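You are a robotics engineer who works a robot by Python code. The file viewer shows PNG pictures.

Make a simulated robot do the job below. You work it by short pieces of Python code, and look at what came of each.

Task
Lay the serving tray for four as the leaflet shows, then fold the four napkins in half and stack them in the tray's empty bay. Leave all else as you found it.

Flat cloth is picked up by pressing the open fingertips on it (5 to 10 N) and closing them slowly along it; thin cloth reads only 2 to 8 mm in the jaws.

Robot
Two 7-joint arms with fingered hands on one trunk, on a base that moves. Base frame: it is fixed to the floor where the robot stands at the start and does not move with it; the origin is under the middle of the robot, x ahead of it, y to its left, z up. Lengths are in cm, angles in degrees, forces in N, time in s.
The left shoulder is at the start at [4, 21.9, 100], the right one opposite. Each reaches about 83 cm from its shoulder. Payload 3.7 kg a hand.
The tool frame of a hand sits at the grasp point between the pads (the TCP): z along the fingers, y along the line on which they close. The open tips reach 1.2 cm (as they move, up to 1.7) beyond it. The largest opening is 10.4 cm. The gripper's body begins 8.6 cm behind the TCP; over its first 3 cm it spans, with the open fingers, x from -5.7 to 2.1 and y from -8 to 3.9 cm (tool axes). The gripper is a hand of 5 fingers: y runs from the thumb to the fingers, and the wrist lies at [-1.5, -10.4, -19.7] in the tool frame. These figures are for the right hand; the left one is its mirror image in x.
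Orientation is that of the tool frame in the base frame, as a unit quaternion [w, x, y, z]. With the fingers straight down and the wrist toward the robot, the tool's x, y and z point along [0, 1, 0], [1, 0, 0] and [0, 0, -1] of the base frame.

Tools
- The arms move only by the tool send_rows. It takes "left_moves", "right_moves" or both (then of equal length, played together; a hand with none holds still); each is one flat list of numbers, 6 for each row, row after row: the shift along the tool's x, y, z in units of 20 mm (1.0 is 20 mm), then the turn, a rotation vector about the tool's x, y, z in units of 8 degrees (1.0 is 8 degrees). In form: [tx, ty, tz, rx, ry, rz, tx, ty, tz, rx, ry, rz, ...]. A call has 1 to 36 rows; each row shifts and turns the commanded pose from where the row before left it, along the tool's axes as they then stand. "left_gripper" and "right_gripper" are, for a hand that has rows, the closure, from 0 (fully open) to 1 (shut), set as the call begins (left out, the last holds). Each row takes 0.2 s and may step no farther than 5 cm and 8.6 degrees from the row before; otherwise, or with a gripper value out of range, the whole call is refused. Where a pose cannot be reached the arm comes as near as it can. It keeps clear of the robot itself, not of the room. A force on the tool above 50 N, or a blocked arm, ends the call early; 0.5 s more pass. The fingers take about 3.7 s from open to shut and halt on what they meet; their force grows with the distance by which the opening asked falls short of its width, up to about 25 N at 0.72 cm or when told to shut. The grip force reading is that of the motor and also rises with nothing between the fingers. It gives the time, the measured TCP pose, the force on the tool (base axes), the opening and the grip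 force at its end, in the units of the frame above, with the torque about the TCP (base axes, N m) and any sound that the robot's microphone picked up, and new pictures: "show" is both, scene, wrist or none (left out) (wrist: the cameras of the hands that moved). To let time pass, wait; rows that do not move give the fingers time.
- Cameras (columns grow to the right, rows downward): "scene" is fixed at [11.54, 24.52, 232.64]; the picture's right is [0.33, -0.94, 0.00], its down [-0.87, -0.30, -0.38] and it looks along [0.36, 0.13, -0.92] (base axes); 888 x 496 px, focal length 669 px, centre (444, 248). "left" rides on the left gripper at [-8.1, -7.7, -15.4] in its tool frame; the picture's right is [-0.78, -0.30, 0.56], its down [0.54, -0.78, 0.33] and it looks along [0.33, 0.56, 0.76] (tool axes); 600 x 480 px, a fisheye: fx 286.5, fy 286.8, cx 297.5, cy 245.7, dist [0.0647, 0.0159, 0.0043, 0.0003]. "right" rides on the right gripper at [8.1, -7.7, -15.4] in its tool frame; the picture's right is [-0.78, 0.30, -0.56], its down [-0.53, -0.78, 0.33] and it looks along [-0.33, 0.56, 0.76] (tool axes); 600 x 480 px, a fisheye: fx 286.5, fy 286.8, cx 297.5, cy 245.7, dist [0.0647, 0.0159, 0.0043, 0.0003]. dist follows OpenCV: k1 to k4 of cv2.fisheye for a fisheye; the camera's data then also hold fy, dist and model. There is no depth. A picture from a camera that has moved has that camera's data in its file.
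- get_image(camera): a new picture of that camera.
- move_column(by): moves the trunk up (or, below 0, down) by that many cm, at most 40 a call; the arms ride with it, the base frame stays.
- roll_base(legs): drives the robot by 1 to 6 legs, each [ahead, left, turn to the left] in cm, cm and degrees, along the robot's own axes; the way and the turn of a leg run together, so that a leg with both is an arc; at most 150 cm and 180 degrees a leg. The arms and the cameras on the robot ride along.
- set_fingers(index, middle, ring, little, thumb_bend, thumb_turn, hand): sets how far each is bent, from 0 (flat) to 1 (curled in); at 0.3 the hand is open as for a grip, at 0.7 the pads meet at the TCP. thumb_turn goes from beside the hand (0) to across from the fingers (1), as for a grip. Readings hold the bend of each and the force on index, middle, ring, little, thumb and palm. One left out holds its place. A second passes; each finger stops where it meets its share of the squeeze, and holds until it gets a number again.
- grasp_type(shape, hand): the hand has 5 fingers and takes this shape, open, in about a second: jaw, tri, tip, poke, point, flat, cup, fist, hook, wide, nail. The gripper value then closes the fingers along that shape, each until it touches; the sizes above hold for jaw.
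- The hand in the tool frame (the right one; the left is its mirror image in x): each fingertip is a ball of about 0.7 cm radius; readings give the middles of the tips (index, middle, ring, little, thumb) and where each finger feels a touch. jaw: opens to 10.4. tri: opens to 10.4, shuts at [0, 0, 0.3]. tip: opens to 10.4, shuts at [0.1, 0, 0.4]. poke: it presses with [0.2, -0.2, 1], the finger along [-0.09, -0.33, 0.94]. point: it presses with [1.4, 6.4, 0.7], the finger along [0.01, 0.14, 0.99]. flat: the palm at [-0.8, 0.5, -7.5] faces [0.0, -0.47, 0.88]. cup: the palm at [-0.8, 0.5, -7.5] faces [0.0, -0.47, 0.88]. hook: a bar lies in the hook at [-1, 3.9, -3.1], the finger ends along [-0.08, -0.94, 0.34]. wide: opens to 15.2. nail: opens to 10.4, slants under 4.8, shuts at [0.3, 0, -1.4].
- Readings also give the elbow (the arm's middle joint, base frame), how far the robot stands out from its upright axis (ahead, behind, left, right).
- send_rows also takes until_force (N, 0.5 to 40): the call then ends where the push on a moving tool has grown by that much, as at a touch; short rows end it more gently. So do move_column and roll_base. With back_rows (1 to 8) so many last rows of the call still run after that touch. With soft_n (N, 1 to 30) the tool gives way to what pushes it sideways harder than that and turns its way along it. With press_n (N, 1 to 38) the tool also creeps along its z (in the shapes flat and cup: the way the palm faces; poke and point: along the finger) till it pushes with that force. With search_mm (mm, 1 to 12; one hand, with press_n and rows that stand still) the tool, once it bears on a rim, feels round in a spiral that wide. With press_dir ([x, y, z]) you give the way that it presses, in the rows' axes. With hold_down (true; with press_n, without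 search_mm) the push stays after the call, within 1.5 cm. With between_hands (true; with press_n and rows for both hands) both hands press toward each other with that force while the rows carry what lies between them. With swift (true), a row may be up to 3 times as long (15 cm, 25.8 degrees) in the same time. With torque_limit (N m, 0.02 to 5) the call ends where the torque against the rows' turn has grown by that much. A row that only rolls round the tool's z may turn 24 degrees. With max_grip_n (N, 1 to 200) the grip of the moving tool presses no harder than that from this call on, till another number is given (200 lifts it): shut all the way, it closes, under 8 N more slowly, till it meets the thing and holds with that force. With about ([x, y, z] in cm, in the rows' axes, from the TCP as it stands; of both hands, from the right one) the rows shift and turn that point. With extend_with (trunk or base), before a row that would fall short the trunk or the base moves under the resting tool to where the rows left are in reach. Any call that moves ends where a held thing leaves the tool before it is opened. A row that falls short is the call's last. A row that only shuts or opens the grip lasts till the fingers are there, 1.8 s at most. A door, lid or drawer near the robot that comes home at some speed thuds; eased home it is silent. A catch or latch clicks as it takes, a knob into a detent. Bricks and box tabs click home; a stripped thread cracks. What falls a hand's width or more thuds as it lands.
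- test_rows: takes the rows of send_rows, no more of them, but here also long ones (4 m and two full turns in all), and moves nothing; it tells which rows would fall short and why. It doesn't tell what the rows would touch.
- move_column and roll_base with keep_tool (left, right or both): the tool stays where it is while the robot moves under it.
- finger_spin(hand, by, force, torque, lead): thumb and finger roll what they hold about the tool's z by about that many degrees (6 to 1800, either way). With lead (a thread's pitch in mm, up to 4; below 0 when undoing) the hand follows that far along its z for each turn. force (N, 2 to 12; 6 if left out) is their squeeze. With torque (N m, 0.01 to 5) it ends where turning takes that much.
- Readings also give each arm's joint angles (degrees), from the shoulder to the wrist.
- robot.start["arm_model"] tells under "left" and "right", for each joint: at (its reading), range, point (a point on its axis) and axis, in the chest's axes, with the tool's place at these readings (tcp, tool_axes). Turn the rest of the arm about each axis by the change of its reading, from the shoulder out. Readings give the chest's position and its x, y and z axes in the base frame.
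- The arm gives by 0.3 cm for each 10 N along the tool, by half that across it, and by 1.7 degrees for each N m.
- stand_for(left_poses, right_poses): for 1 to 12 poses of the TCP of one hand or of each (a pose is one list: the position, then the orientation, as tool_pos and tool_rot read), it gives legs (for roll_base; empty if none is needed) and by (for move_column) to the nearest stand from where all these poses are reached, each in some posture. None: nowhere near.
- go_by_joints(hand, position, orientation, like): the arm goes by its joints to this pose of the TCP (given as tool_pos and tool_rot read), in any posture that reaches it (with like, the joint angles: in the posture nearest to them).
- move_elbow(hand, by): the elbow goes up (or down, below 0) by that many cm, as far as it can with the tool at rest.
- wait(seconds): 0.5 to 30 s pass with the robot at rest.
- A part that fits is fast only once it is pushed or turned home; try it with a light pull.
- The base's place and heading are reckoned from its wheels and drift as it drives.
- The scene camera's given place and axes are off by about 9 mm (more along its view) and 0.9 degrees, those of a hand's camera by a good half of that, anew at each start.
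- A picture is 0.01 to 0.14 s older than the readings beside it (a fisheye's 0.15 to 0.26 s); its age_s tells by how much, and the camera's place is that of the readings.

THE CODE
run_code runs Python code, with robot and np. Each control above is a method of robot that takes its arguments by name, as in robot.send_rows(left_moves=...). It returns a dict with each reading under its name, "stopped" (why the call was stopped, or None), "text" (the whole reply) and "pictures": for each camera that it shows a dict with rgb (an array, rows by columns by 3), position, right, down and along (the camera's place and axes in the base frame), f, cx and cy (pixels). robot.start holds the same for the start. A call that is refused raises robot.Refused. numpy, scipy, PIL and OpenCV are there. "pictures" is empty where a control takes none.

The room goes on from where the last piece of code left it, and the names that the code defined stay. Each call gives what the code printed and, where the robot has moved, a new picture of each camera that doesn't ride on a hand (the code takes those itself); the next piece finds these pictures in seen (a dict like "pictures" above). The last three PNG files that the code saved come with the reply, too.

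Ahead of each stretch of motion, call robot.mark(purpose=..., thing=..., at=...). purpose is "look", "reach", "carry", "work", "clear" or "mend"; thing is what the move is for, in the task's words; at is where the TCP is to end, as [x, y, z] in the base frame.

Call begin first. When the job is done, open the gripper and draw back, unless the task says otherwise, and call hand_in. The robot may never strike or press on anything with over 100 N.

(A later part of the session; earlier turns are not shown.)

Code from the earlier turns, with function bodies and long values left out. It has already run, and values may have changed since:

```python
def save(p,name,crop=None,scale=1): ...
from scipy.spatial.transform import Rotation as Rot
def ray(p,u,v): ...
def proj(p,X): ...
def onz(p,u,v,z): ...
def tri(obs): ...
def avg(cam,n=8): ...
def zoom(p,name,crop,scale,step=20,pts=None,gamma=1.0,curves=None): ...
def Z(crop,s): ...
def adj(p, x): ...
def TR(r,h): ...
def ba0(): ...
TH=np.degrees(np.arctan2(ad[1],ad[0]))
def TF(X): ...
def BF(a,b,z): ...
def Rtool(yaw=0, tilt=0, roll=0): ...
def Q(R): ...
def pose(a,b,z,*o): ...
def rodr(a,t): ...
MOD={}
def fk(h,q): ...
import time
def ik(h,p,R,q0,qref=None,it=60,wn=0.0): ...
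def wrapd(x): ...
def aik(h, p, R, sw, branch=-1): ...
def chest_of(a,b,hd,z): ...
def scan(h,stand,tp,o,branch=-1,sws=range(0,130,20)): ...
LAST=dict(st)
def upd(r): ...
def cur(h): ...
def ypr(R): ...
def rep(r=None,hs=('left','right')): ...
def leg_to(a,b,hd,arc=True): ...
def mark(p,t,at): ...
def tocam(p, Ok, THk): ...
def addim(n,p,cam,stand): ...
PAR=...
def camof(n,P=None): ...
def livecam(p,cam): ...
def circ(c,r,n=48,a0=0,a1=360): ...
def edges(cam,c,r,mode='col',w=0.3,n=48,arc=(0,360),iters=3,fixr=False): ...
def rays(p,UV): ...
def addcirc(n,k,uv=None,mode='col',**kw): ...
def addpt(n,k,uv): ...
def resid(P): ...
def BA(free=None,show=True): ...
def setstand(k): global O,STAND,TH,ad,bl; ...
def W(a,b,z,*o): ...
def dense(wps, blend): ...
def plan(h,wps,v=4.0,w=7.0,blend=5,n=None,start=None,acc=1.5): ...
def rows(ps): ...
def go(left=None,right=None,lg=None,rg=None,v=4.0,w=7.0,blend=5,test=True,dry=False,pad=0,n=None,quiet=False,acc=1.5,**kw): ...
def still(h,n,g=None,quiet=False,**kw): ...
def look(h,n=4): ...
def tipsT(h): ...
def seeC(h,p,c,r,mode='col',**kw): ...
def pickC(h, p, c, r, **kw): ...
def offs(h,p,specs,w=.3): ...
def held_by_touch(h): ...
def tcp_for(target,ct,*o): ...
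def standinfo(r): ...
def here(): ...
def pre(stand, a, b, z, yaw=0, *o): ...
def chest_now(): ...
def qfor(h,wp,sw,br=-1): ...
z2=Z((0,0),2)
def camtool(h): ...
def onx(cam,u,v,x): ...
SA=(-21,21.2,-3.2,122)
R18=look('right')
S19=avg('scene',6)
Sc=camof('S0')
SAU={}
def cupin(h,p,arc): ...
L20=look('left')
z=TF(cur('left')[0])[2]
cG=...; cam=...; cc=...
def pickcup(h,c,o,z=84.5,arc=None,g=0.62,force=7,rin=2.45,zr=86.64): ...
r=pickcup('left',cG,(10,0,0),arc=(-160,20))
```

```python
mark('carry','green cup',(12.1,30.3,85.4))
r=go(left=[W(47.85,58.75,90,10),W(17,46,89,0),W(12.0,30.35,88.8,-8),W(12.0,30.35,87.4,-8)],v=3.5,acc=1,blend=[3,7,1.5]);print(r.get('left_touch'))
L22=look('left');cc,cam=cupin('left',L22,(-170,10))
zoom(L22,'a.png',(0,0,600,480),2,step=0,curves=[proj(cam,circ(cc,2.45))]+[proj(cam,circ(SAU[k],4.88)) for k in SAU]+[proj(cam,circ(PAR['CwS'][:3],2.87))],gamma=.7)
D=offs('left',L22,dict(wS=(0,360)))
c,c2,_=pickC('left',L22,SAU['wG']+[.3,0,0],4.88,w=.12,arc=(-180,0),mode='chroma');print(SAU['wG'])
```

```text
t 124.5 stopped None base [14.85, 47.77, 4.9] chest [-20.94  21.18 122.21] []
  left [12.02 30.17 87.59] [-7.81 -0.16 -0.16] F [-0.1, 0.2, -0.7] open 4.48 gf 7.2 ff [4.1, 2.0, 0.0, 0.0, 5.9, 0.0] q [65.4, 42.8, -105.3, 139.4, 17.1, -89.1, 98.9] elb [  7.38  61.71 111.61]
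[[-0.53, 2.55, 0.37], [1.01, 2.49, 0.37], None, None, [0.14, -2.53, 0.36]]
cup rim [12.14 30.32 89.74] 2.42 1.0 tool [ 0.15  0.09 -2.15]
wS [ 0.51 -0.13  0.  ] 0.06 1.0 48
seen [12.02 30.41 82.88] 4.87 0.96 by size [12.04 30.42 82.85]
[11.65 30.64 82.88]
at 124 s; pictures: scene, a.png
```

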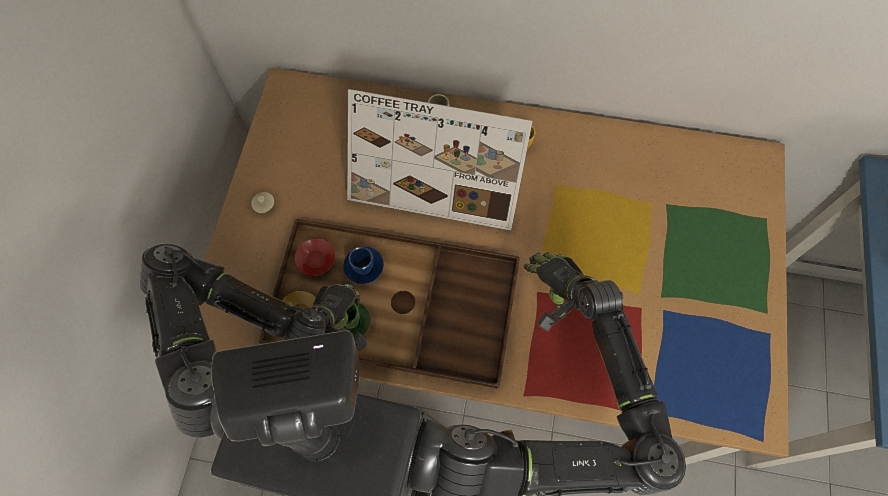

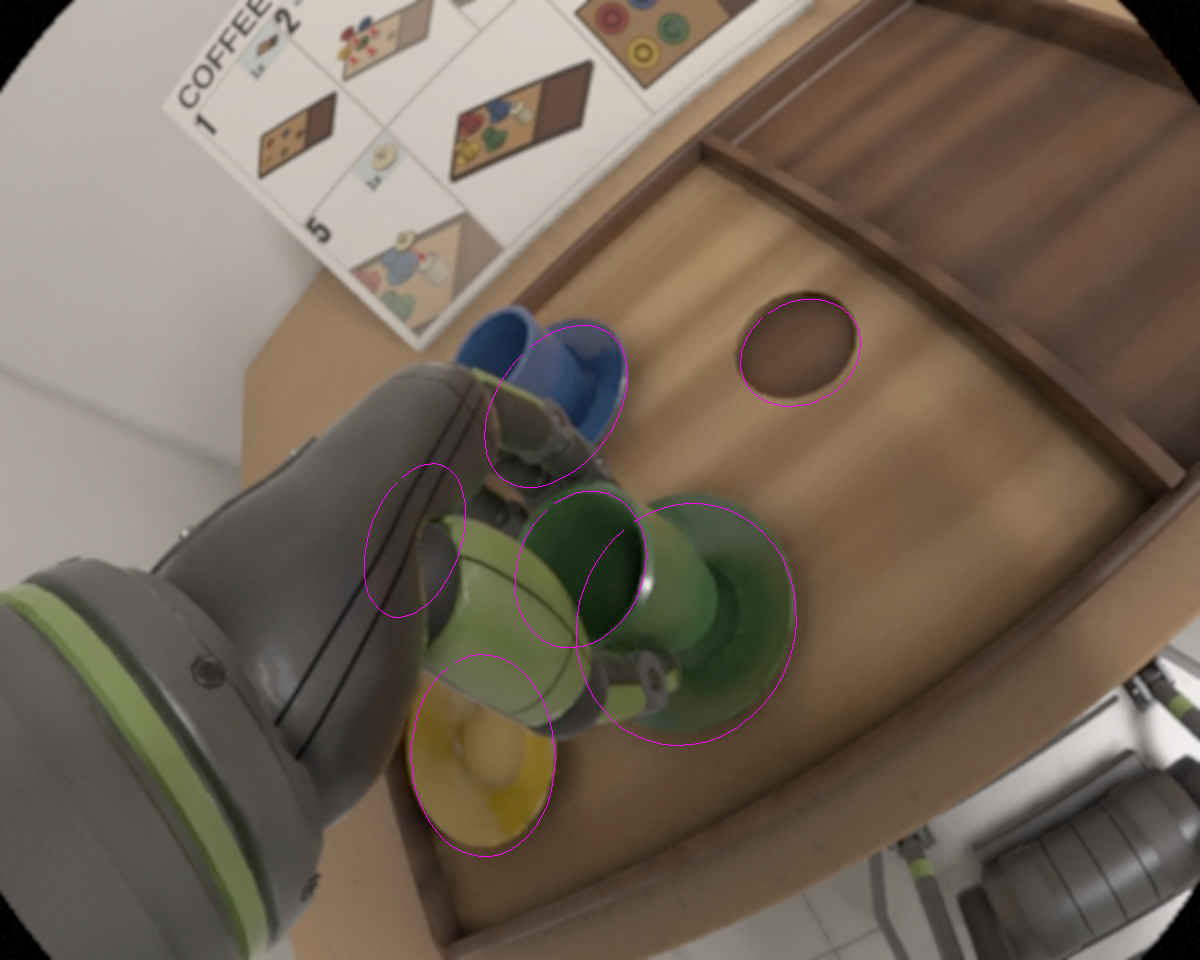

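```python
r=go(left=[W(11.96,30.26,86.5,-8),W(11.96,30.26,84.8,-8)],v=1.0,blend=1,until_force=2.5);print(r.get('left_touch'))
z=TF(cur('left')[0])[2]
if z<85.75:
    mark('clear','green cup',(12,30.3,90))
    r=still('left',1,g=0.27)
    L23=look('left');cam=livecam(L23,'L');UV,cc,rr,g=edges(cam,(12.03,30.41,87.6),2.45,'well',w=.2,arc=(-170,10));print(cc,rr,g)
R23=look('right');save(R23,'b.png',scale=2)
for a in (66,70,73,76):
    print(a,standinfo(robot.stand_for(left_poses=[pose(a,42,82,0,0)],right_poses=[pose(a,-2,82,0,0)])))
zoom(R18,'a.png',(370,0,580,130),6,gamma=.7)
```

```text
t 126.3 stopped stopped in row 3 (left hand): the force on the tool changed by as much as was asked; the commanded pose now lies on the row's line, as far along as the tool got base [14.85, 47.77, 4.8] chest [-20.93  21.16 122.21] []
  left [11.95 30.24 85.29] [-7.89  0.16 -0.  ] F [0.0, 0.3, -0.3] open 4.48 gf 7.2 ff [4.1, 1.9, 0.1, 0.0, 6.1, 0.0] q [62.2, 42.5, -107.0, 136.7, 12.4, -87.2, 99.2] elb [  6.8  61.7 110.3]
[[-0.57, 2.62, 0.37], [1.0, 2.47, 0.37], None, None, [0.13, -2.62, 0.26]]
t 127.3 stopped None base [14.85, 47.77, 4.8] chest [-20.94  21.16 122.21] []
  left [11.94 30.25 85.32] [-7.89  0.16 -0.  ] F [0.1, 0.3, 0.0] open 7.8 gf 0.0 ff [0.0, 0.1, 0.0, 0.1, 0.0, 0.1] q [62.3, 42.6, -107.0, 136.7, 12.4, -87.2, 99.2] elb [  6.8  61.7 110.3]
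[11.91 30.36 87.6 ] 2.461669507479017 1.0
66 ([[22.5, 0.0, 0.0]], -10.0, array([ 1.55, 19.77,  0.  ]), np.float64(-3.5))
70 ([[22.5, 0.0, 0.0]], -10.0, array([ 1.55, 19.77,  0.  ]), np.float64(-3.5))
73 legs: None
by: None
76 legs: None
by: None
at 127 s; pictures: scene, b.png, a.png
```

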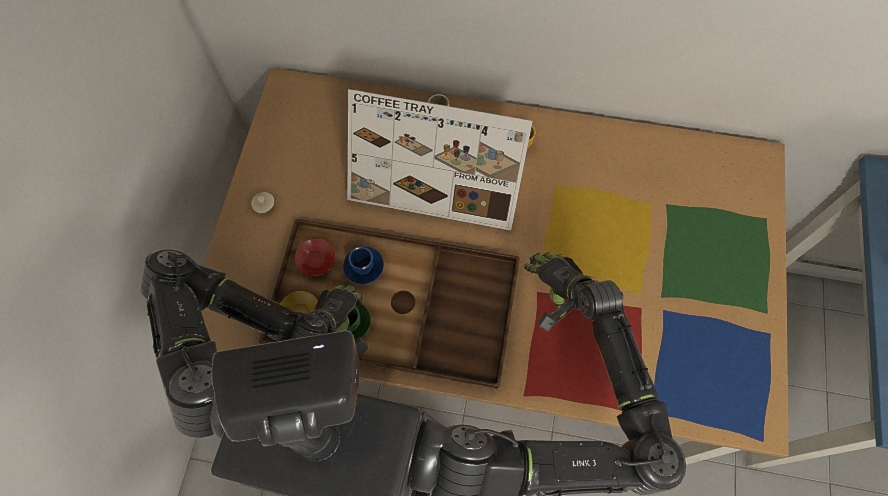

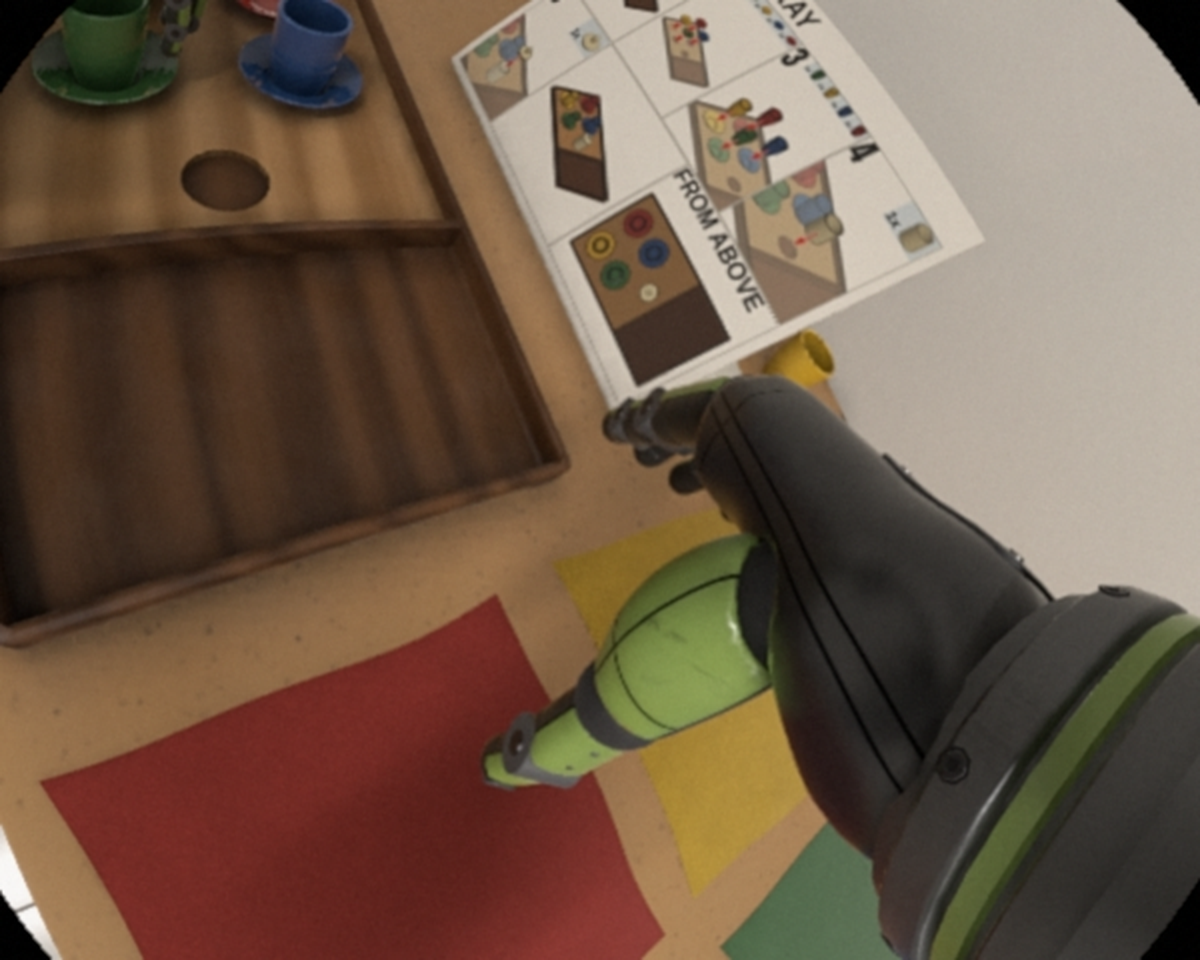

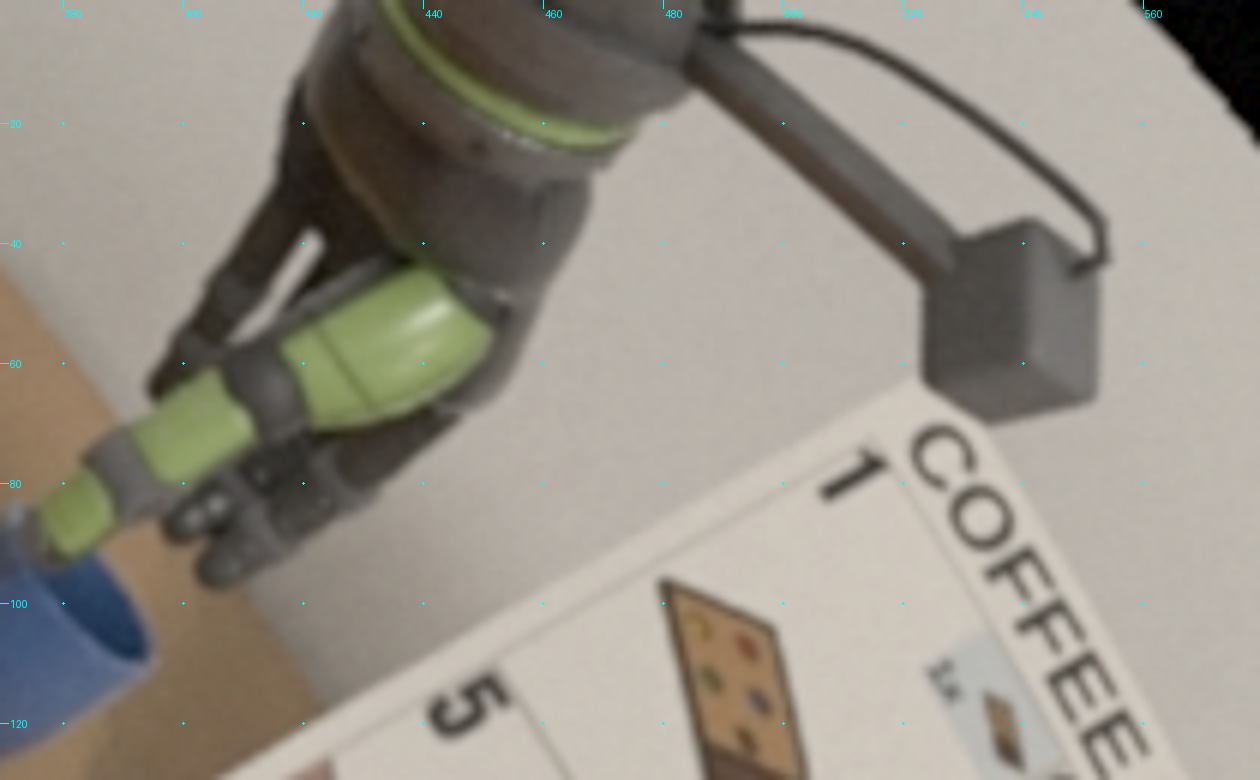

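```python
HS=[(8.6,-8.5,-16.5,2.6),(5.5,-8.3,-16.3,1.3),(3,-8,-16.3,1.3),(-1.5,-10.4,-19.7,5),(-1.5,-7.1,-15.3,3.9),(-1.5,-4.5,-11.8,4.2),(-1.7,-1.5,-9,4.2),(-4,1.5,-7.5,2),(.5,1.8,-7.5,2),(0,-5.5,-8.5,2.6),(0,-5.5,-4.5,1.4),(0,-4.7,0,.9)]+[(x,5.3,-4,1.1) for x in(.8,-1.1,-2.8,-4.5)]+[(x,4.9,z,.9) for x,z in((.6,.4),(-1.1,.4),(-2.8,0),(-4.3,-1.5))]
HS=np.array(HS)
RzT=lambda: Rot.from_euler('z',-TH,degrees=True).as_matrix()
def RT(*o): return RzT()@Rtool(*o)
def spheres(h,stand,q):
    c=np.array([stand[0],stand[1],stand[3]]);Rc_=Rot.from_euler('z',stand[2],degrees=True).as_matrix()
    t,R,P,_=fk(h,q);t=c+Rc_@t;R=Rc_@R;P=c+P@Rc_.T
    H=HS[:,:3]*([-1,1,1] if h=='left' else 1)
    X=[t+H@R.T,P[3]+np.linspace(.15,.9,9)[:,None]*(P[5]-P[3]),P[3][None],P[1]+np.linspace(.3,.85,5)[:,None]*(P[3]-P[1])]
    return np.vstack(X),np.r_[HS[:,3],[3.9]*9,5.5,[5]*5]
def dquad(X,o,u,v):
    lu,lv=np.linalg.norm(u),np.linalg.norm(v);u=u/lu;v=v/lv;d=X-o
    return np.linalg.norm(d-np.clip(d@u,0,lu)[:,None]*u-np.clip(d@v,0,lv)[:,None]*v,axis=1)
BR=np.array([42.0,-3.1,80.7]);BU=np.array([1.15,42.1,0]);BV=np.array([15.1,-.4,26.2])
def dobs(X,extra=()):
    D=[dquad(X,BR,BU,BV)-.6,dquad(X,np.array([60.2,5.1,80.7]),np.array([.7,25.1,0]),np.array([-6.5,.2,19]))-.4,85.5-X[:,0],X[:,2]-80.4,88-X[:,1]]
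    for (a,b,z,r) in extra:
        D.append(np.hypot(np.maximum(np.hypot(X[:,0]-a,X[:,1]-b)-r,0),np.maximum(X[:,2]-z,0)))
    return np.array(D)
def evalp(h,stand,tp,o,sw,extra=(),br=-1):
    c=np.array([stand[0],stand[1],stand[3]]);Rc_=Rot.from_euler('z',stand[2],degrees=True).as_matrix()
    s=aik(h,Rc_.T@(np.array(tp)-c),Rc_.T@RT(*o),sw,br)
    if s is None: return None
    X,r=spheres(h,stand,s[1]);D=dobs(X,extra)-r;D[3]+=2
    i=np.unravel_index(D.argmin(),D.shape);return D.min(),s[0],s[1],i
def best(h,stand,tp,yaws,tilts,rolls,sws,extra=(),top=6,qmin=28):
    out=[]
    for y in yaws:
        for t in tilts:
            for ro in rolls:
                for sw in sws:
                    e=evalp(h,stand,tp,(y,t,ro),sw,extra)
                    if e and e[1]>8 and e[2][3]>qmin: out.append((round(e[0],1),(y,t,ro),sw,round(e[1]),e[2].round(),(int(e[3][0]),int(e[3][1]))))
    out.sort(key=lambda x:-x[0]);return out[:top]
print(RT(-80,0,20))
for stand in((4,18,0,122),(4,18,0,119)):
    for ro in(0,10,20,30):
        print(stand,ro)
        for x in best('left',stand,(68.1,37.5,84.5),range(-100,-39,10),(0,),(ro,-ro),(60,90),top=2):print('  L',x)
        for x in best('right',stand,(67,-2.2,84.5),range(40,101,10),(0,),(ro,-ro),(60,90),top=2):print('  R',x)
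```

```text
[[ 0.93  0.17  0.34]
 [ 0.16 -0.98  0.06]
 [ 0.34  0.   -0.94]]
(4, 18, 0, 122) 0
  L (np.float64(-0.9), (-60, 0, 0), 60, 33, array([ 63.,  22., -58.,  35.,  91., -61., -62.]), (0, 0))
  L (np.float64(-0.9), (-60, 0, 0), 90, 33, array([ 72.,  24., -90.,  35., 121., -52., -66.]), (0, 0))
  R (np.float64(1.1), (70, 0, 0), 60, 27, array([ 65.,  20., -58.,  29.,  96., -67., -76.]), (0, 0))
  R (np.float64(1.1), (70, 0, 0), 60, 27, array([ 65.,  20., -58.,  29.,  96., -67., -76.]), (0, 0))
(4, 18, 0, 122) 10
  L (np.float64(2.2), (-80, 0, 10), 60, 31, array([ 64.,  21., -58.,  33.,  95., -64., -87.]), (0, 0))
  L (np.float64(2.2), (-80, 0, 10), 90, 31, array([ 72.,  23., -90.,  33., 125., -56., -90.]), (0, 0))
  R (np.float64(2.1), (80, 0, -10), 60, 39, array([ 61.,  25., -57.,  41.,  93., -64., -83.]), (0, 0))
  R (np.float64(2.1), (80, 0, -10), 90, 39, array([ 72.,  27., -90.,  41., 123., -54., -87.]), (0, 0))
(4, 18, 0, 122) 20
  L (np.float64(4.2), (-90, 0, 20), 60, 40, array([ 60.,  25., -56.,  42.,  96., -62., -98.]), (0, 0))
  L (np.float64(4.2), (-90, 0, 20), 90, 38, array([  71.,   28.,  -90.,   42.,  126.,  -51., -103.]), (0, 0))
  R (np.float64(4.6), (100, 0, -20), 60, 34, array([  62.,   24.,  -57.,   36.,  100.,  -69., -110.]), (3, 16))
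  R (np.float64(4.6), (100, 0, -20), 90, 34, array([  72.,   26.,  -90.,   36.,  130.,  -60., -115.]), (3, 16))
(4, 18, 0, 122) 30
  L (np.float64(4.5), (-100, 0, 30), 60, 44, array([  57.,   28.,  -55.,   46.,  101.,  -60., -114.]), (3, 16))
  L (np.float64(4.5), (-100, 0, 30), 90, 32, array([  69.,   31.,  -89.,   46.,  132.,  -49., -121.]), (3, 16))
  R (np.float64(4.4), (100, 0, -30), 60, 49, array([  55.,   31.,  -54.,   51.,  100.,  -59., -112.]), (1, 12))
  R (np.float64(4.3), (100, 0, -30), 90, 33, array([  69.,   35.,  -89.,   51.,  131.,  -47., -119.]), (1, 12))
(4, 18, 0, 119) 0
  L (np.float64(-0.9), (-60, 0, 0), 60, 39, array([ 65.,  24., -57.,  41.,  90., -63., -57.]), (0, 0))
  L (np.float64(-0.9), (-60, 0, 0), 90, 39, array([ 75.,  27., -90.,  41., 119., -53., -61.]), (0, 0))
  R (np.float64(1.1), (70, 0, 0), 60, 34, array([ 66.,  23., -58.,  36.,  94., -69., -70.]), (0, 0))
  R (np.float64(1.1), (70, 0, 0), 90, 34, array([ 75.,  25., -90.,  36., 124., -60., -73.]), (0, 0))
(4, 18, 0, 119) 10
  L (np.float64(2.2), (-80, 0, 10), 60, 38, array([ 65.,  24., -57.,  40.,  93., -66., -82.]), (0, 0))
  L (np.float64(2.2), (-80, 0, 10), 90, 38, array([ 75.,  27., -90.,  40., 123., -57., -85.]), (0, 0))
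  R (np.float64(4.5), (90, 0, -10), 60, 32, array([ 67.,  22., -58.,  34.,  97., -73., -94.]), (0, 0))
  R (np.float64(4.5), (90, 0, -10), 90, 32, array([ 76.,  25., -90.,  34., 127., -65., -97.]), (0, 0))
(4, 18, 0, 119) 20
  L (np.float64(4.6), (-100, 0, 20), 60, 33, array([  66.,   23.,  -58.,   35.,  100.,  -71., -109.]), (3, 16))
  L (np.float64(4.6), (-100, 0, 20), 90, 33, array([  75.,   26.,  -90.,   35.,  130.,  -63., -113.]), (3, 16))
  R (np.float64(4.6), (100, 0, -20), 60, 40, array([  63.,   26.,  -57.,   42.,   99.,  -71., -105.]), (3, 16))
  R (np.float64(4.6), (100, 0, -20), 90, 35, array([  75.,   29.,  -90.,   42.,  129.,  -60., -110.]), (3, 16))
(4, 18, 0, 119) 30
  L (np.float64(4.5), (-100, 0, 30), 60, 49, array([  59.,   30.,  -55.,   51.,  100.,  -61., -109.]), (3, 16))
  L (np.float64(4.5), (-100, 0, 30), 90, 33, array([  73.,   34.,  -90.,   51.,  131.,  -49., -116.]), (3, 16))
  R (np.float64(4.4), (100, 0, -30), 60, 54, array([  57.,   33.,  -54.,   56.,   99.,  -61., -107.]), (1, 12))
  R (np.float64(4.3), (100, 0, -30), 90, 35, array([  72.,   37.,  -90.,   56.,  129.,  -48., -114.]), (1, 12))
at 127 s; pictures: none, as the robot has not moved
```

```python
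t0=time.time()
for h,sg,stands in(('left',1,[(4,18,0,120),(4,28,0,120),(2,22,-23,120),(2,30,-23,120),(-1,30,-35,120)]),('right',-1,[(4,14,0,120),(4,4,0,120),(2,12,23,120),(2,2,23,120),(2,-6,23,120),(-1,2,35,120)])):
    for stand in stands:
        b_=best(h,stand,(72,20.95,84.3),[-sg*y for y in(0,15,30,45,60,75,90,105)],(0,),[sg*x for x in(-60,-45,-30,-15,0,15)],(30,60,90,115,135),top=2,qmin=24)
        print(h,stand)
        for x in b_:print('   ',x)
print(time.time()-t0)
```

```text
left (4, 18, 0, 120)
    (np.float64(-2.2), (0, 0, -60), 60, 27, array([ 56.,  11., -60.,  29., 130., -32., -17.]), (0, 26))
    (np.float64(-2.2), (0, 0, -60), 115, 10, array([  69.,   12., -116.,   29., -154.,  -29.,  -44.]), (0, 26))
left (4, 28, 0, 120)
    (np.float64(-3.4), (0, 0, -30), 30, 14, array([ 56.,  -9., -34.,  33.,  32., -41.,  31.]), (0, 26))
    (np.float64(-3.4), (0, 0, -30), 90, 22, array([ 70.,  -1., -91.,  33.,  75., -27.,  50.]), (0, 26))
left (2, 22, -23, 120)
    (np.float64(1.1), (-15, 0, -60), 60, 30, array([ 48.,  35., -49.,  38., 134., -42., -21.]), (0, 24))
    (np.float64(0.9), (-15, 0, -60), 115, 11, array([  68.,   38., -114.,   38., -153.,  -39.,  -49.]), (0, 24))
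left (2, 30, -23, 120)
    (np.float64(2.0), (-15, 0, -60), 60, 31, array([ 52.,  27., -54.,  35., 133., -36., -19.]), (3, 19))
    (np.float64(2.0), (-15, 0, -60), 115, 13, array([  69.,   28., -115.,   35., -151.,  -34.,  -47.]), (3, 19))
left (-1, 30, -35, 120)
    (np.float64(2.1), (-15, 0, -60), 60, 28, array([ 44.,  41., -45.,  40., 136., -36., -19.]), (3, 19))
    (np.float64(2.0), (-15, 0, -60), 115, 19, array([  67.,   44., -113.,   40., -145.,  -34.,  -52.]), (3, 19))
right (4, 14, 0, 120)
    (np.float64(-3.4), (0, 0, 45), 60, 23, array([ 60.,  -0., -62.,  31.,  80., -25.,  24.]), (0, 26))
    (np.float64(-3.5), (0, 0, 45), 30, 18, array([ 54.,  -5., -34.,  31.,  57., -33.,  18.]), (0, 26))
right (4, 4, 0, 120)
right (2, 12, 23, 120)
    (np.float64(-1.6), (45, 0, 0), 135, 9, array([  91.,   19., -138.,   50.,  132.,  -20.,   -7.]), (0, 26))
    (np.float64(-1.7), (75, 0, -15), 135, 8, array([  91.,   20., -139.,   50.,  155.,  -20.,  -62.]), (0, 25))
right (2, 2, 23, 120)
    (np.float64(-2.3), (0, 0, 60), 90, 43, array([  62.,   22.,  -90.,   45., -103.,   -2., -108.]), (0, 24))
    (np.float64(-2.4), (0, 0, 60), 60, 42, array([ 51.,  19., -58.,  45.,  81., -10.,  40.]), (0, 24))
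right (2, -6, 23, 120)
right (-1, 2, 35, 120)
    (np.float64(-1.9), (15, 0, 60), 60, 27, array([ 53.,  28., -53.,  29., 137., -31., -19.]), (0, 23))
    (np.float64(-2.1), (0, 0, 60), 60, 51, array([ 44.,  34., -50.,  53.,  75., -10.,  50.]), (0, 24))
1.2863383293151855
at 127 s; pictures: none, as the robot has not moved
```

```python
from scipy.optimize import differential_evolution
def amax(hd): return np.interp(abs(hd),[0,9,23.6,39,60],[4.7,5,2.2,-2.3,-10])
def optb(h,rollb,yawb,tiltb=(-6,6),swb=(0,150),zb=(119,123.4),seed=0,tp=(72,20.95,84.6),hdb=(-45,45)):
    def un(x): return (amax(x[1])-x[7],x[0],x[1],x[2]),(x[3],x[4],x[5]),x[6]
    def f(x):
        s,o,sw=un(x);e=evalp(h,s,tp,o,sw)
        if e is None: return 30
        return -min(e[0],6)+max(0,12-e[1])*.3+max(0,28-e[2][3])*.3+abs(o[1])*.02
    so=differential_evolution(f,[(-31,31),hdb,zb,yawb,tiltb,rollb,swb,(0,6)],seed=seed,maxiter=70,popsize=14,tol=1e-3,polish=False)
    s,o,sw=un(so.x);e=evalp(h,s,tp,o,sw);print(h,'stand',np.array(s),'o',np.array(o),'sw',round(sw),'clear',round(e[0],2),'marg',round(e[1]),e[2].round(),e[3]);return s,o,sw
t0=time.time()
optb('left',(-85,-30),(-60,30));optb('left',(-45,-30),(-90,30));optb('left',(-25,30),(-120,60));optb('left',(-25,30),(-120,60),tiltb=(-20,20))
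optb('right',(30,85),(-30,60));optb('right',(-30,25),(-60,120));optb('right',(-30,25),(-60,120),tiltb=(-20,20))
print(time.time()-t0)
```

```text
left stand [  1.2   30.91 -26.97 119.04] o [-20.48   5.93 -53.87] sw 74 clear 3.25 marg 16 [ 56.  35. -68.  40. 148. -33. -29.] (np.int64(3), np.int64(19))
left stand [  2.12  31.   -23.87 119.03] o [-25.13   5.97 -44.94] sw 78 clear 2.39 marg 27 [ 61.  31. -75.  41. 137. -32. -23.] (np.int64(0), np.int64(25))
left stand [ -0.82  19.37 -33.86 123.23] o [-62.47  -5.89   3.42] sw 126 clear 0.29 marg 12 [  88.   44. -135.   50.  152.  -30.  -56.] (np.int64(0), np.int64(25))
left stand [ -0.29   2.47 -32.1  123.39] o [ 54.72 -20.     8.92] sw 127 clear 1.8 marg 12 [  85.   43. -135.   36.  109.  -63.   76.] (np.int64(0), np.int64(24))
right stand [  0.02   3.31  31.01 119.01] o [ 6.87 -0.12 74.51] sw 89 clear -0.74 marg 14 [  57.   29.  -85.   34. -150.  -27.  -54.] (np.int64(0), np.int64(24))
right stand [ -0.18  23.75  31.76 122.49] o [70.26 -5.94 -1.39] sw 121 clear 0.57 marg 12 [  85.   42. -128.   44.  152.  -40.  -66.] (np.int64(0), np.int64(25))
right stand [ -0.89  30.33  34.15 123.33] o [ 72.25 -19.96  -3.58] sw 127 clear 1.93 marg 12 [  86.   43. -135.   38.  145.  -48.  -64.] (np.int64(0), np.int64(25))
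44.36805868148804
at 127 s; pictures: none, as the robot has not moved
```

```python
def stand_now():
    c=TF(LAST['chest position']);return (c[0],c[1],here()[2],c[2])
def simpath(h,stand,q0,pts,extra=(),step=2.0,verbose=True):
    # pts: list of (a,b,z,yaw,tilt,roll) in the table frame; min-norm IK along the path
    c=np.array([stand[0],stand[1],stand[3]]);Rc_=Rot.from_euler('z',stand[2],degrees=True).as_matrix()
    t,R,_,_=fk(h,q0);st_=(c+Rc_@t,Rc_@R);q=np.array(q0,float)
    for p in pts:
        ps=plan(h,[(np.array(p[:3],float),RT(*p[3:]))],v=step,w=4,start=st_,acc=9);mn=(99,);mg=99;me=0
        for pp,RR in ps[1:]:
            q,e=ik(h,Rc_.T@(pp-c),Rc_.T@RR,q);X,r_=spheres(h,stand,q);D=dobs(X,extra)-r_;D[3]+=2
            if D.min()<mn[0]: mn=(round(D.min(),1),tuple(int(i) for i in np.unravel_index(D.argmin(),D.shape)))
            rg=MOD[h]['rg'];mg=min(mg,np.minimum(q-rg[:,0],rg[:,1]-q).min());me=max(me,e)
        st_=ps[-1]
        if verbose: print(h,np.array(p,float),'clear',mn,'marg',round(mg),'err',round(me,2),q.round(),'elb',(c+Rc_@fk(h,q)[2][3]).round())
    return q
SB2=(4,18.5,-1.5)
oL=(-90,0,20);oR=(92,0,-20)
pl=pre(SB2,62,50.5,92,*oL);pr=pre(SB2,61,-15,92,*oR);print(pl,pr)
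CUPS=[(26,30.5,87.6,2.8),(12,30.4,87.6,2.8)]
ql=simpath('left',stand_now(),LAST['left_joint angles'],[(11.94,30.25,90.3,-8,0,0),(15,44,91.5,-25,0,3),pl],CUPS)
qr=simpath('right',stand_now(),LAST['right_joint angles'],[pr],CUPS)
simpath('left',(*SB2,122.2),ql,[(67,43,90,*oL),(67,37.6,89,*oL),(68.1,37.5,84.5,*oL)])
simpath('right',(*SB2,122.2),qr,[(66,-8,90,*oR),(66,-2.4,89,*oR),(67,-2.2,84.5,*oR)])
for stand in ((-21,21,-3,122),(-21,27,0,122),(-23,30,0,122)):
    print(stand)
    for h,tp,o in [('left',(26,42.6,85.5),(-30,0,20)),('left',(26,42.6,85.5),(-60,0,20)),('right',(12,42.7,85.5),(50,0,-20)),('right',(12,42.7,91),(50,0,-20)),('right',(12,42.7,85.5),(70,0,-20)),('right',(12,42.7,91),(70,0,-20)),('right',(12,42.7,91),(90,0,-20))]:
        print(h,tp,o,scan(h,stand,tp,o))
```

```text
(np.float64(38.17268151652134), np.float64(51.10309704984155), 92, np.float64(-91.99233515781032), 0, 20) (np.float64(34.8961260543183), np.float64(-14.32254153552578), 92, np.float64(90.00766484218968), 0, -20)
left [11.94 30.25 90.3  -8.    0.    0.  ] clear (np.float64(0.9), (6, 11)) marg 1 err 0.0 [  68.   44. -102.  143.   21.  -92.   98.] elb [  8.  62. 113.]
left [ 15.   44.   91.5 -25.    0.    3. ] clear (np.float64(2.4), (6, 16)) marg 0 err 0.66 [  79.   82. -108.  140.   33.  -50.   56.] elb [ -8.  73. 121.]
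left [ 38.17  51.1   92.   -91.99   0.    20.  ] clear (np.float64(8.8), (5, 16)) marg 7 err 0.0 [  80.   55.  -95.   65.  131.  -55. -103.] elb [  5.  66. 119.]
right [ 34.9  -14.32  92.    90.01   0.   -20.  ] clear (np.float64(10.3), (0, 18)) marg 40 err 0.0 [ 56.  47. -48.  62. 100. -75. -99.] elb [  0. -24. 111.]
left [ 67.  43.  90. -90.   0.  20.] clear (np.float64(6.9), (0, 6)) marg 33 err 0.0 [  78.   41.  -95.   54.  131.  -53. -101.] elb [ 34.  59. 117.]
left [ 67.   37.6  89.  -90.    0.   20. ] clear (np.float64(3.9), (0, 4)) marg 34 err 0.0 [ 78.  37. -98.  57. 128. -47. -95.] elb [ 35.  57. 117.]
left [ 68.1  37.5  84.5 -90.    0.   20. ] clear (np.float64(4.1), (0, 0)) marg 33 err 0.0 [  73.   31.  -95.   45.  131.  -48. -103.] elb [ 36.  54. 114.]
right [ 66.  -8.  90.  92.   0. -20.] clear (np.float64(7.2), (0, 6)) marg 41 err 0.0 [ 61.  33. -51.  49.  96. -71. -99.] elb [ 32. -20. 110.]
right [ 66.   -2.4  89.   92.    0.  -20. ] clear (np.float64(4.2), (0, 4)) marg 45 err 0.0 [ 60.  30. -53.  54.  93. -67. -92.] elb [ 32. -19. 109.]
right [ 67.   -2.2  84.5  92.    0.  -20. ] clear (np.float64(4.6), (3, 16)) marg 40 err 0.0 [  59.   24.  -53.   42.   93.  -64. -101.] elb [ 33. -16. 108.]
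(-21, 21, -3, 122)
left (26, 42.6, 85.5) (-30, 0, 20) [24, 26, 26, 26, 26, 26, 9]
left (26, 42.6, 85.5) (-60, 0, 20) [26, 31, 31, 31, 31, 31, 4]
right (12, 42.7, 85.5) (50, 0, -20) [-7, -1, 4, 5, 5, 2, -4]
right (12, 42.7, 91) (50, 0, -20) [-11, -4, 1, 3, 4, 2, -2]
right (12, 42.7, 85.5) (70, 0, -20) [-4, 4, 9, 12, 11, 9, 3]
right (12, 42.7, 91) (70, 0, -20) [-8, 0, 6, 10, 11, 9, 5]
right (12, 42.7, 91) (90, 0, -20) [-6, 3, 10, 14, 16, 15, 10]
(-21, 27, 0, 122)
left (26, 42.6, 85.5) (-30, 0, 20) [19, 29, 29, 29, 29, 29, 17]
left (26, 42.6, 85.5) (-60, 0, 20) [23, 32, 32, 32, 32, 32, 13]
right (12, 42.7, 85.5) (50, 0, -20) [2, 10, 15, 18, 18, 14, 8]
right (12, 42.7, 91) (50, 0, -20) [-2, 6, 12, 16, 17, 15, 10]
right (12, 42.7, 85.5) (70, 0, -20) [5, 14, 21, 24, 25, 21, 15]
right (12, 42.7, 91) (70, 0, -20) [0, 10, 17, 22, 24, 22, 17]
right (12, 42.7, 91) (90, 0, -20) [1, 12, 21, 27, 29, 28, 23]
(-23, 30, 0, 122)
left (26, 42.6, 85.5) (-30, 0, 20) [17, 32, 35, 35, 35, 35, 20]
left (26, 42.6, 85.5) (-60, 0, 20) [21, 36, 36, 36, 36, 36, 16]
right (12, 42.7, 85.5) (50, 0, -20) [4, 13, 20, 24, 24, 21, 14]
right (12, 42.7, 91) (50, 0, -20) [0, 9, 17, 18, 23, 21, 16]
right (12, 42.7, 85.5) (70, 0, -20) [7, 17, 25, 30, 31, 28, 21]
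right (12, 42.7, 91) (70, 0, -20) [2, 13, 22, 28, 30, 28, 23]
right (12, 42.7, 91) (90, 0, -20) [3, 15, 25, 32, 32, 32, 29]
at 127 s; pictures: none, as the robot has not moved
```

```python
mark('reach','red and yellow cups',(68.1,37.5,84.5))
r=go(left=[W(11.94,30.25,90.0,-8)],v=2.5,acc=2)
r=go(left=[W(19,37,92.5,-20,0,3),W(*pl)],right=[W(*pr)],lg=0.2,rg=0.2,blend=5)
r=upd(robot.roll_base(legs=[leg_to(*SB2)]));rep(r)
PAR['st4']=PAR['st3'].copy();setstand(4)
L24=look('left');R24=look('right')
for n,p,c in(('a.png',L24,'L'),('b.png',R24,'R')):
    cam=livecam(p,c);zoom(p,n,(0,0,600,480),2,step=0,curves=[proj(cam,circ(PAR[k],2.45)) for k in('PcupR','PcupY','Pbowl')],pts=proj(cam,[PAR[k] for k in('PlfTL','PlfTR','PplL','PplR','PlfBL','PlfBR','PstrL','PstrR')]),gamma=.8)
```

```text
t 128.3 stopped None base [14.85, 47.77, 4.8] chest [-20.94  21.15 122.21] []
  left [11.86 30.31 90.  ] [-8.29  0.16  0.  ] F [0.2, 0.3, -0.1] open 7.8 gf 0.0 ff [0.0, 0.0, 0.1, 0.1, 0.1, 0.0] q [66.6, 43.6, -101.7, 142.6, 20.5, -91.8, 96.9] elb [  7.42  62.03 112.17]
t 132.4 stopped None base [14.85, 47.77, 4.8] chest [-20.77  21.27 122.31] []
  left [38.27 51.18 91.93] [-92.02   0.05  19.83] F [0.3, -0.5, 0.4] open 8.5 gf 0.1 ff [0.1, 0.1, 0.0, 0.0, 0.1, 0.0] q [80.0, 55.0, -95.5, 65.2, 130.9, -55.3, -102.8] elb [  5.07  66.61 118.69]
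  right [ 34.91 -14.21  92.05] [ 90.21   0.02 -19.98] F [-0.1, 0.1, 0.0] open 8.26 gf 0.1 ff [0.0, 0.1, 0.1, 0.0, 0.0, 0.1] q [55.8, 46.5, -46.5, 61.5, 99.7, -75.4, -99.0] elb [ -0.02 -23.92 110.61]
t 135.2 stopped None base [39.97, 49.15, 7.0] chest [  4.23  18.74 122.3 ] []
  left [62.08 50.78 91.93] [-89.9   -0.05  19.76] F [0.2, -0.3, 0.4] open 8.5 gf 0.1 ff [0.0, 0.0, 0.1, 0.0, 0.0, 0.0] q [80.0, 55.0, -95.5, 65.2, 130.9, -55.3, -102.7] elb [ 28.27  64.95 118.7 ]
  right [ 61.15 -14.79  92.08] [ 92.31  -0.01 -20.  ] F [0.1, 0.0, -0.1] open 8.26 gf 0.1 ff [0.1, 0.0, 0.1, 0.0, 0.1, 0.0] q [55.8, 46.6, -46.5, 61.5, 99.7, -75.5, -99.0] elb [ 26.57 -25.76 110.69]
at 135 s; pictures: scene, a.png, b.png
```

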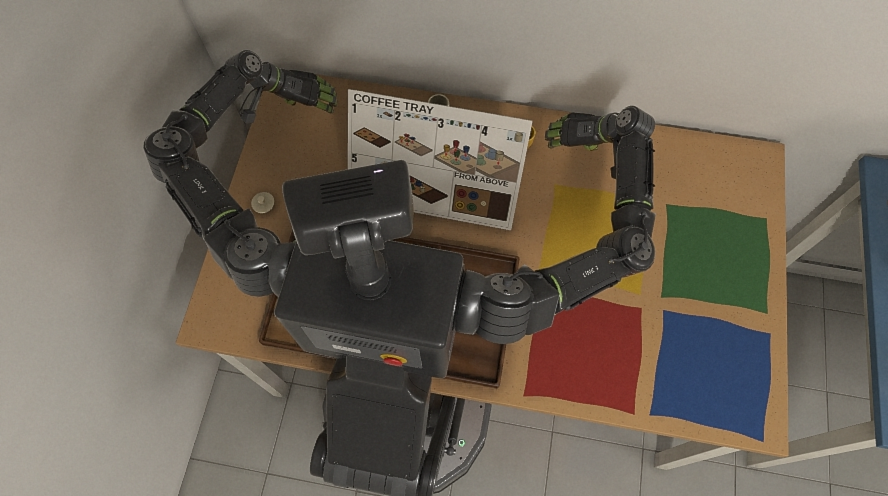

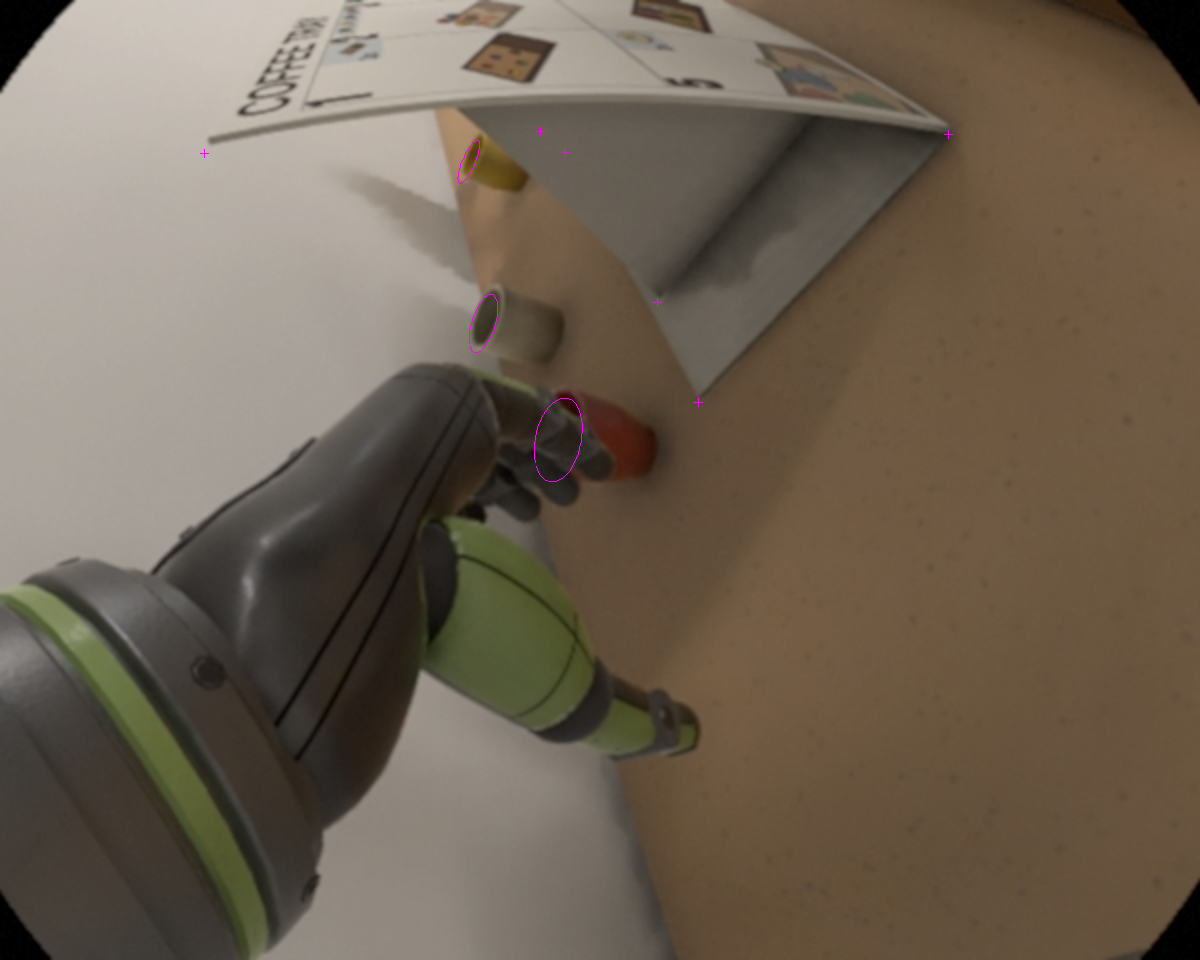

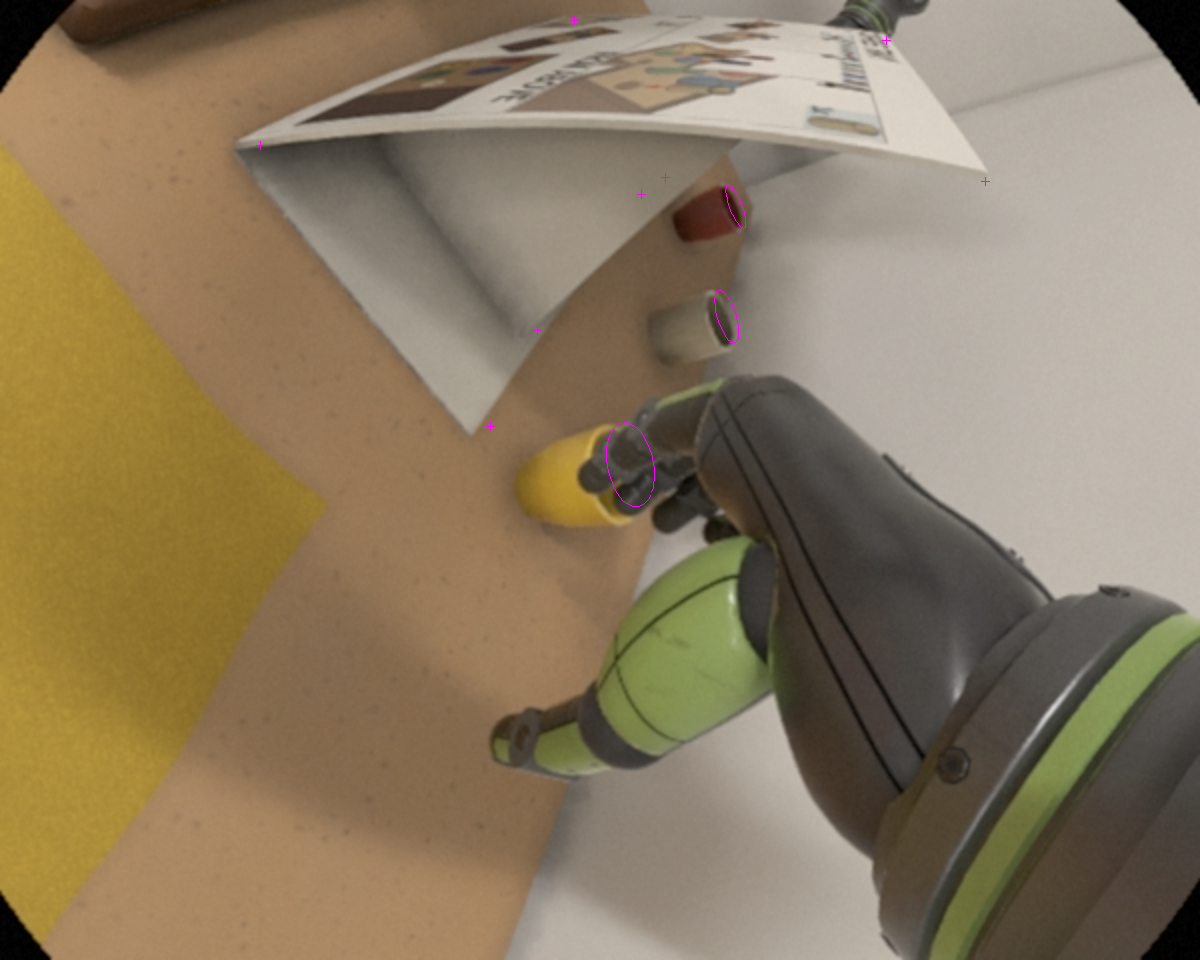

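```python
addim('L24',L24,'L',4);addim('R24',R24,'R',4)
for k,uv in dict(lfTL=(208,141),lfBL=(952,127),plL=(700,397),strL=(660,298),bowl=(486,315),cupY=(472,156)).items(): addpt('L24',k,z2(*uv))
for k,uv in dict(lfTR=(989,173),lfBR=(234,148),plR=(471,436),strR=(523,337),bowl=(721,319),cupR=(733,206),yFL=(328,504)).items(): addpt('R24',k,z2(*uv))
BA(show=False);setstand(4)
for k in ['zt','cL','cR','eL24','eR24','st3','st4','PcupR','PcupY','Pbowl','PlfTL','PlfTR','PlfBL','PlfBR','PplL','PplR','PstrL','PstrR']: print(k,PAR[k])
def ony(cam,u,v,y):
    o,d=ray(cam,u,v); return o+d*(y-o[1])/d[1]
print('wedge',ony(camof('L24'),*z2(457,107),30.2),ony(camof('R24'),*z2(740,142),5.1))
print(stand_now())
cR=PAR['PcupR'];cY=PAR['PcupY']
r=go(left=[W(66.5,43,90.3,*oL),W(cR[0]-1,cR[1],89.3,*oL)],right=[W(65.5,-8,90.3,*oR),W(cY[0]-1.3,cY[1]-.2,89.3,*oR)],v=2.5,blend=3,until_force=5)
L25=look('left');R25=look('right')
cam=livecam(L25,'L');UV,cR,rr,g=edges(cam,cR,2.45,'well',w=.3);print(cR,rr,g)
zoom(L25,'a.png',(200,140,480,440),3,step=0,pts=proj(cam,tipsT('left')),gamma=.6,curves=[proj(cam,circ(cR,rr))])
cam=livecam(R25,'R');UV,cY,rr,g=edges(cam,cY,2.45,'well',w=.3);print(cY,rr,g)
zoom(R25,'b.png',(120,140,400,460),3,step=0,pts=proj(cam,tipsT('right')),gamma=.7,curves=[proj(cam,circ(cY,rr))])
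```

```text
cost 118.43131575897561 2657
zt [80.34]
cL [-0.73  0.49 -0.24 -0.16 -0.19  0.13]
cR [ 0.64  0.05 -0.43 -0.01  0.21  0.12]
eL24 [-0.1  -0.27  0.25  0.04 -0.08 -0.19]
eR24 [ 0.24 -0.15  0.33  0.03  0.01  0.08]
st3 [38.35 29.59  8.15]
st4 [38.18 29.35  7.99]
PcupR [68.13 37.54 86.67]
PcupY [66.95 -2.29 86.67]
Pbowl [72.05 20.88 86.32]
PlfTL [ 58.24  38.7  106.83]
PlfTR [ 56.9   -3.42 106.89]
PlfBL [43.06 39.05 80.86]
PlfBR [42.04 -3.05 80.72]
PplL [62.3  38.45 80.57]
PplR [61.05 -3.57 80.7 ]
PstrL [61.03 30.19 80.72]
PstrR [60.26  4.98 80.7 ]
wedge [56.05 30.2  97.73] [55.22  5.1  98.09]
(np.float64(4.612034551558683), np.float64(19.214360559572068), np.float64(-0.9947861325525196), np.float64(122.3))
t 141.8 stopped None base [39.97, 49.14, 7.0] chest [  4.64  19.19 122.35] []
  left [67.15 37.54 89.32] [-90.03  -0.21  20.22] F [0.1, -0.4, 0.6] open 8.5 gf 0.1 ff [0.0, 0.0, 0.1, 0.1, 0.1, 0.0] q [78.4, 36.4, -96.4, 59.4, 125.1, -46.3, -91.4] elb [ 35.02  57.83 116.79]
  right [65.64 -2.51 89.31] [ 92.25  -0.05 -19.89] F [0.0, -0.2, -0.2] open 8.26 gf 0.0 ff [0.1, 0.0, 0.1, 0.1, 0.1, 0.0] q [57.6, 32.5, -50.1, 58.2, 91.1, -68.2, -90.7] elb [ 31.5  -18.92 108.7 ]
[68.37 38.17 86.67] 2.419478909473881 0.8958333333333334
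[66.75 -2.86 86.67] 2.4072997500436455 1.0
at 142 s; pictures: scene, a.png, b.png
```

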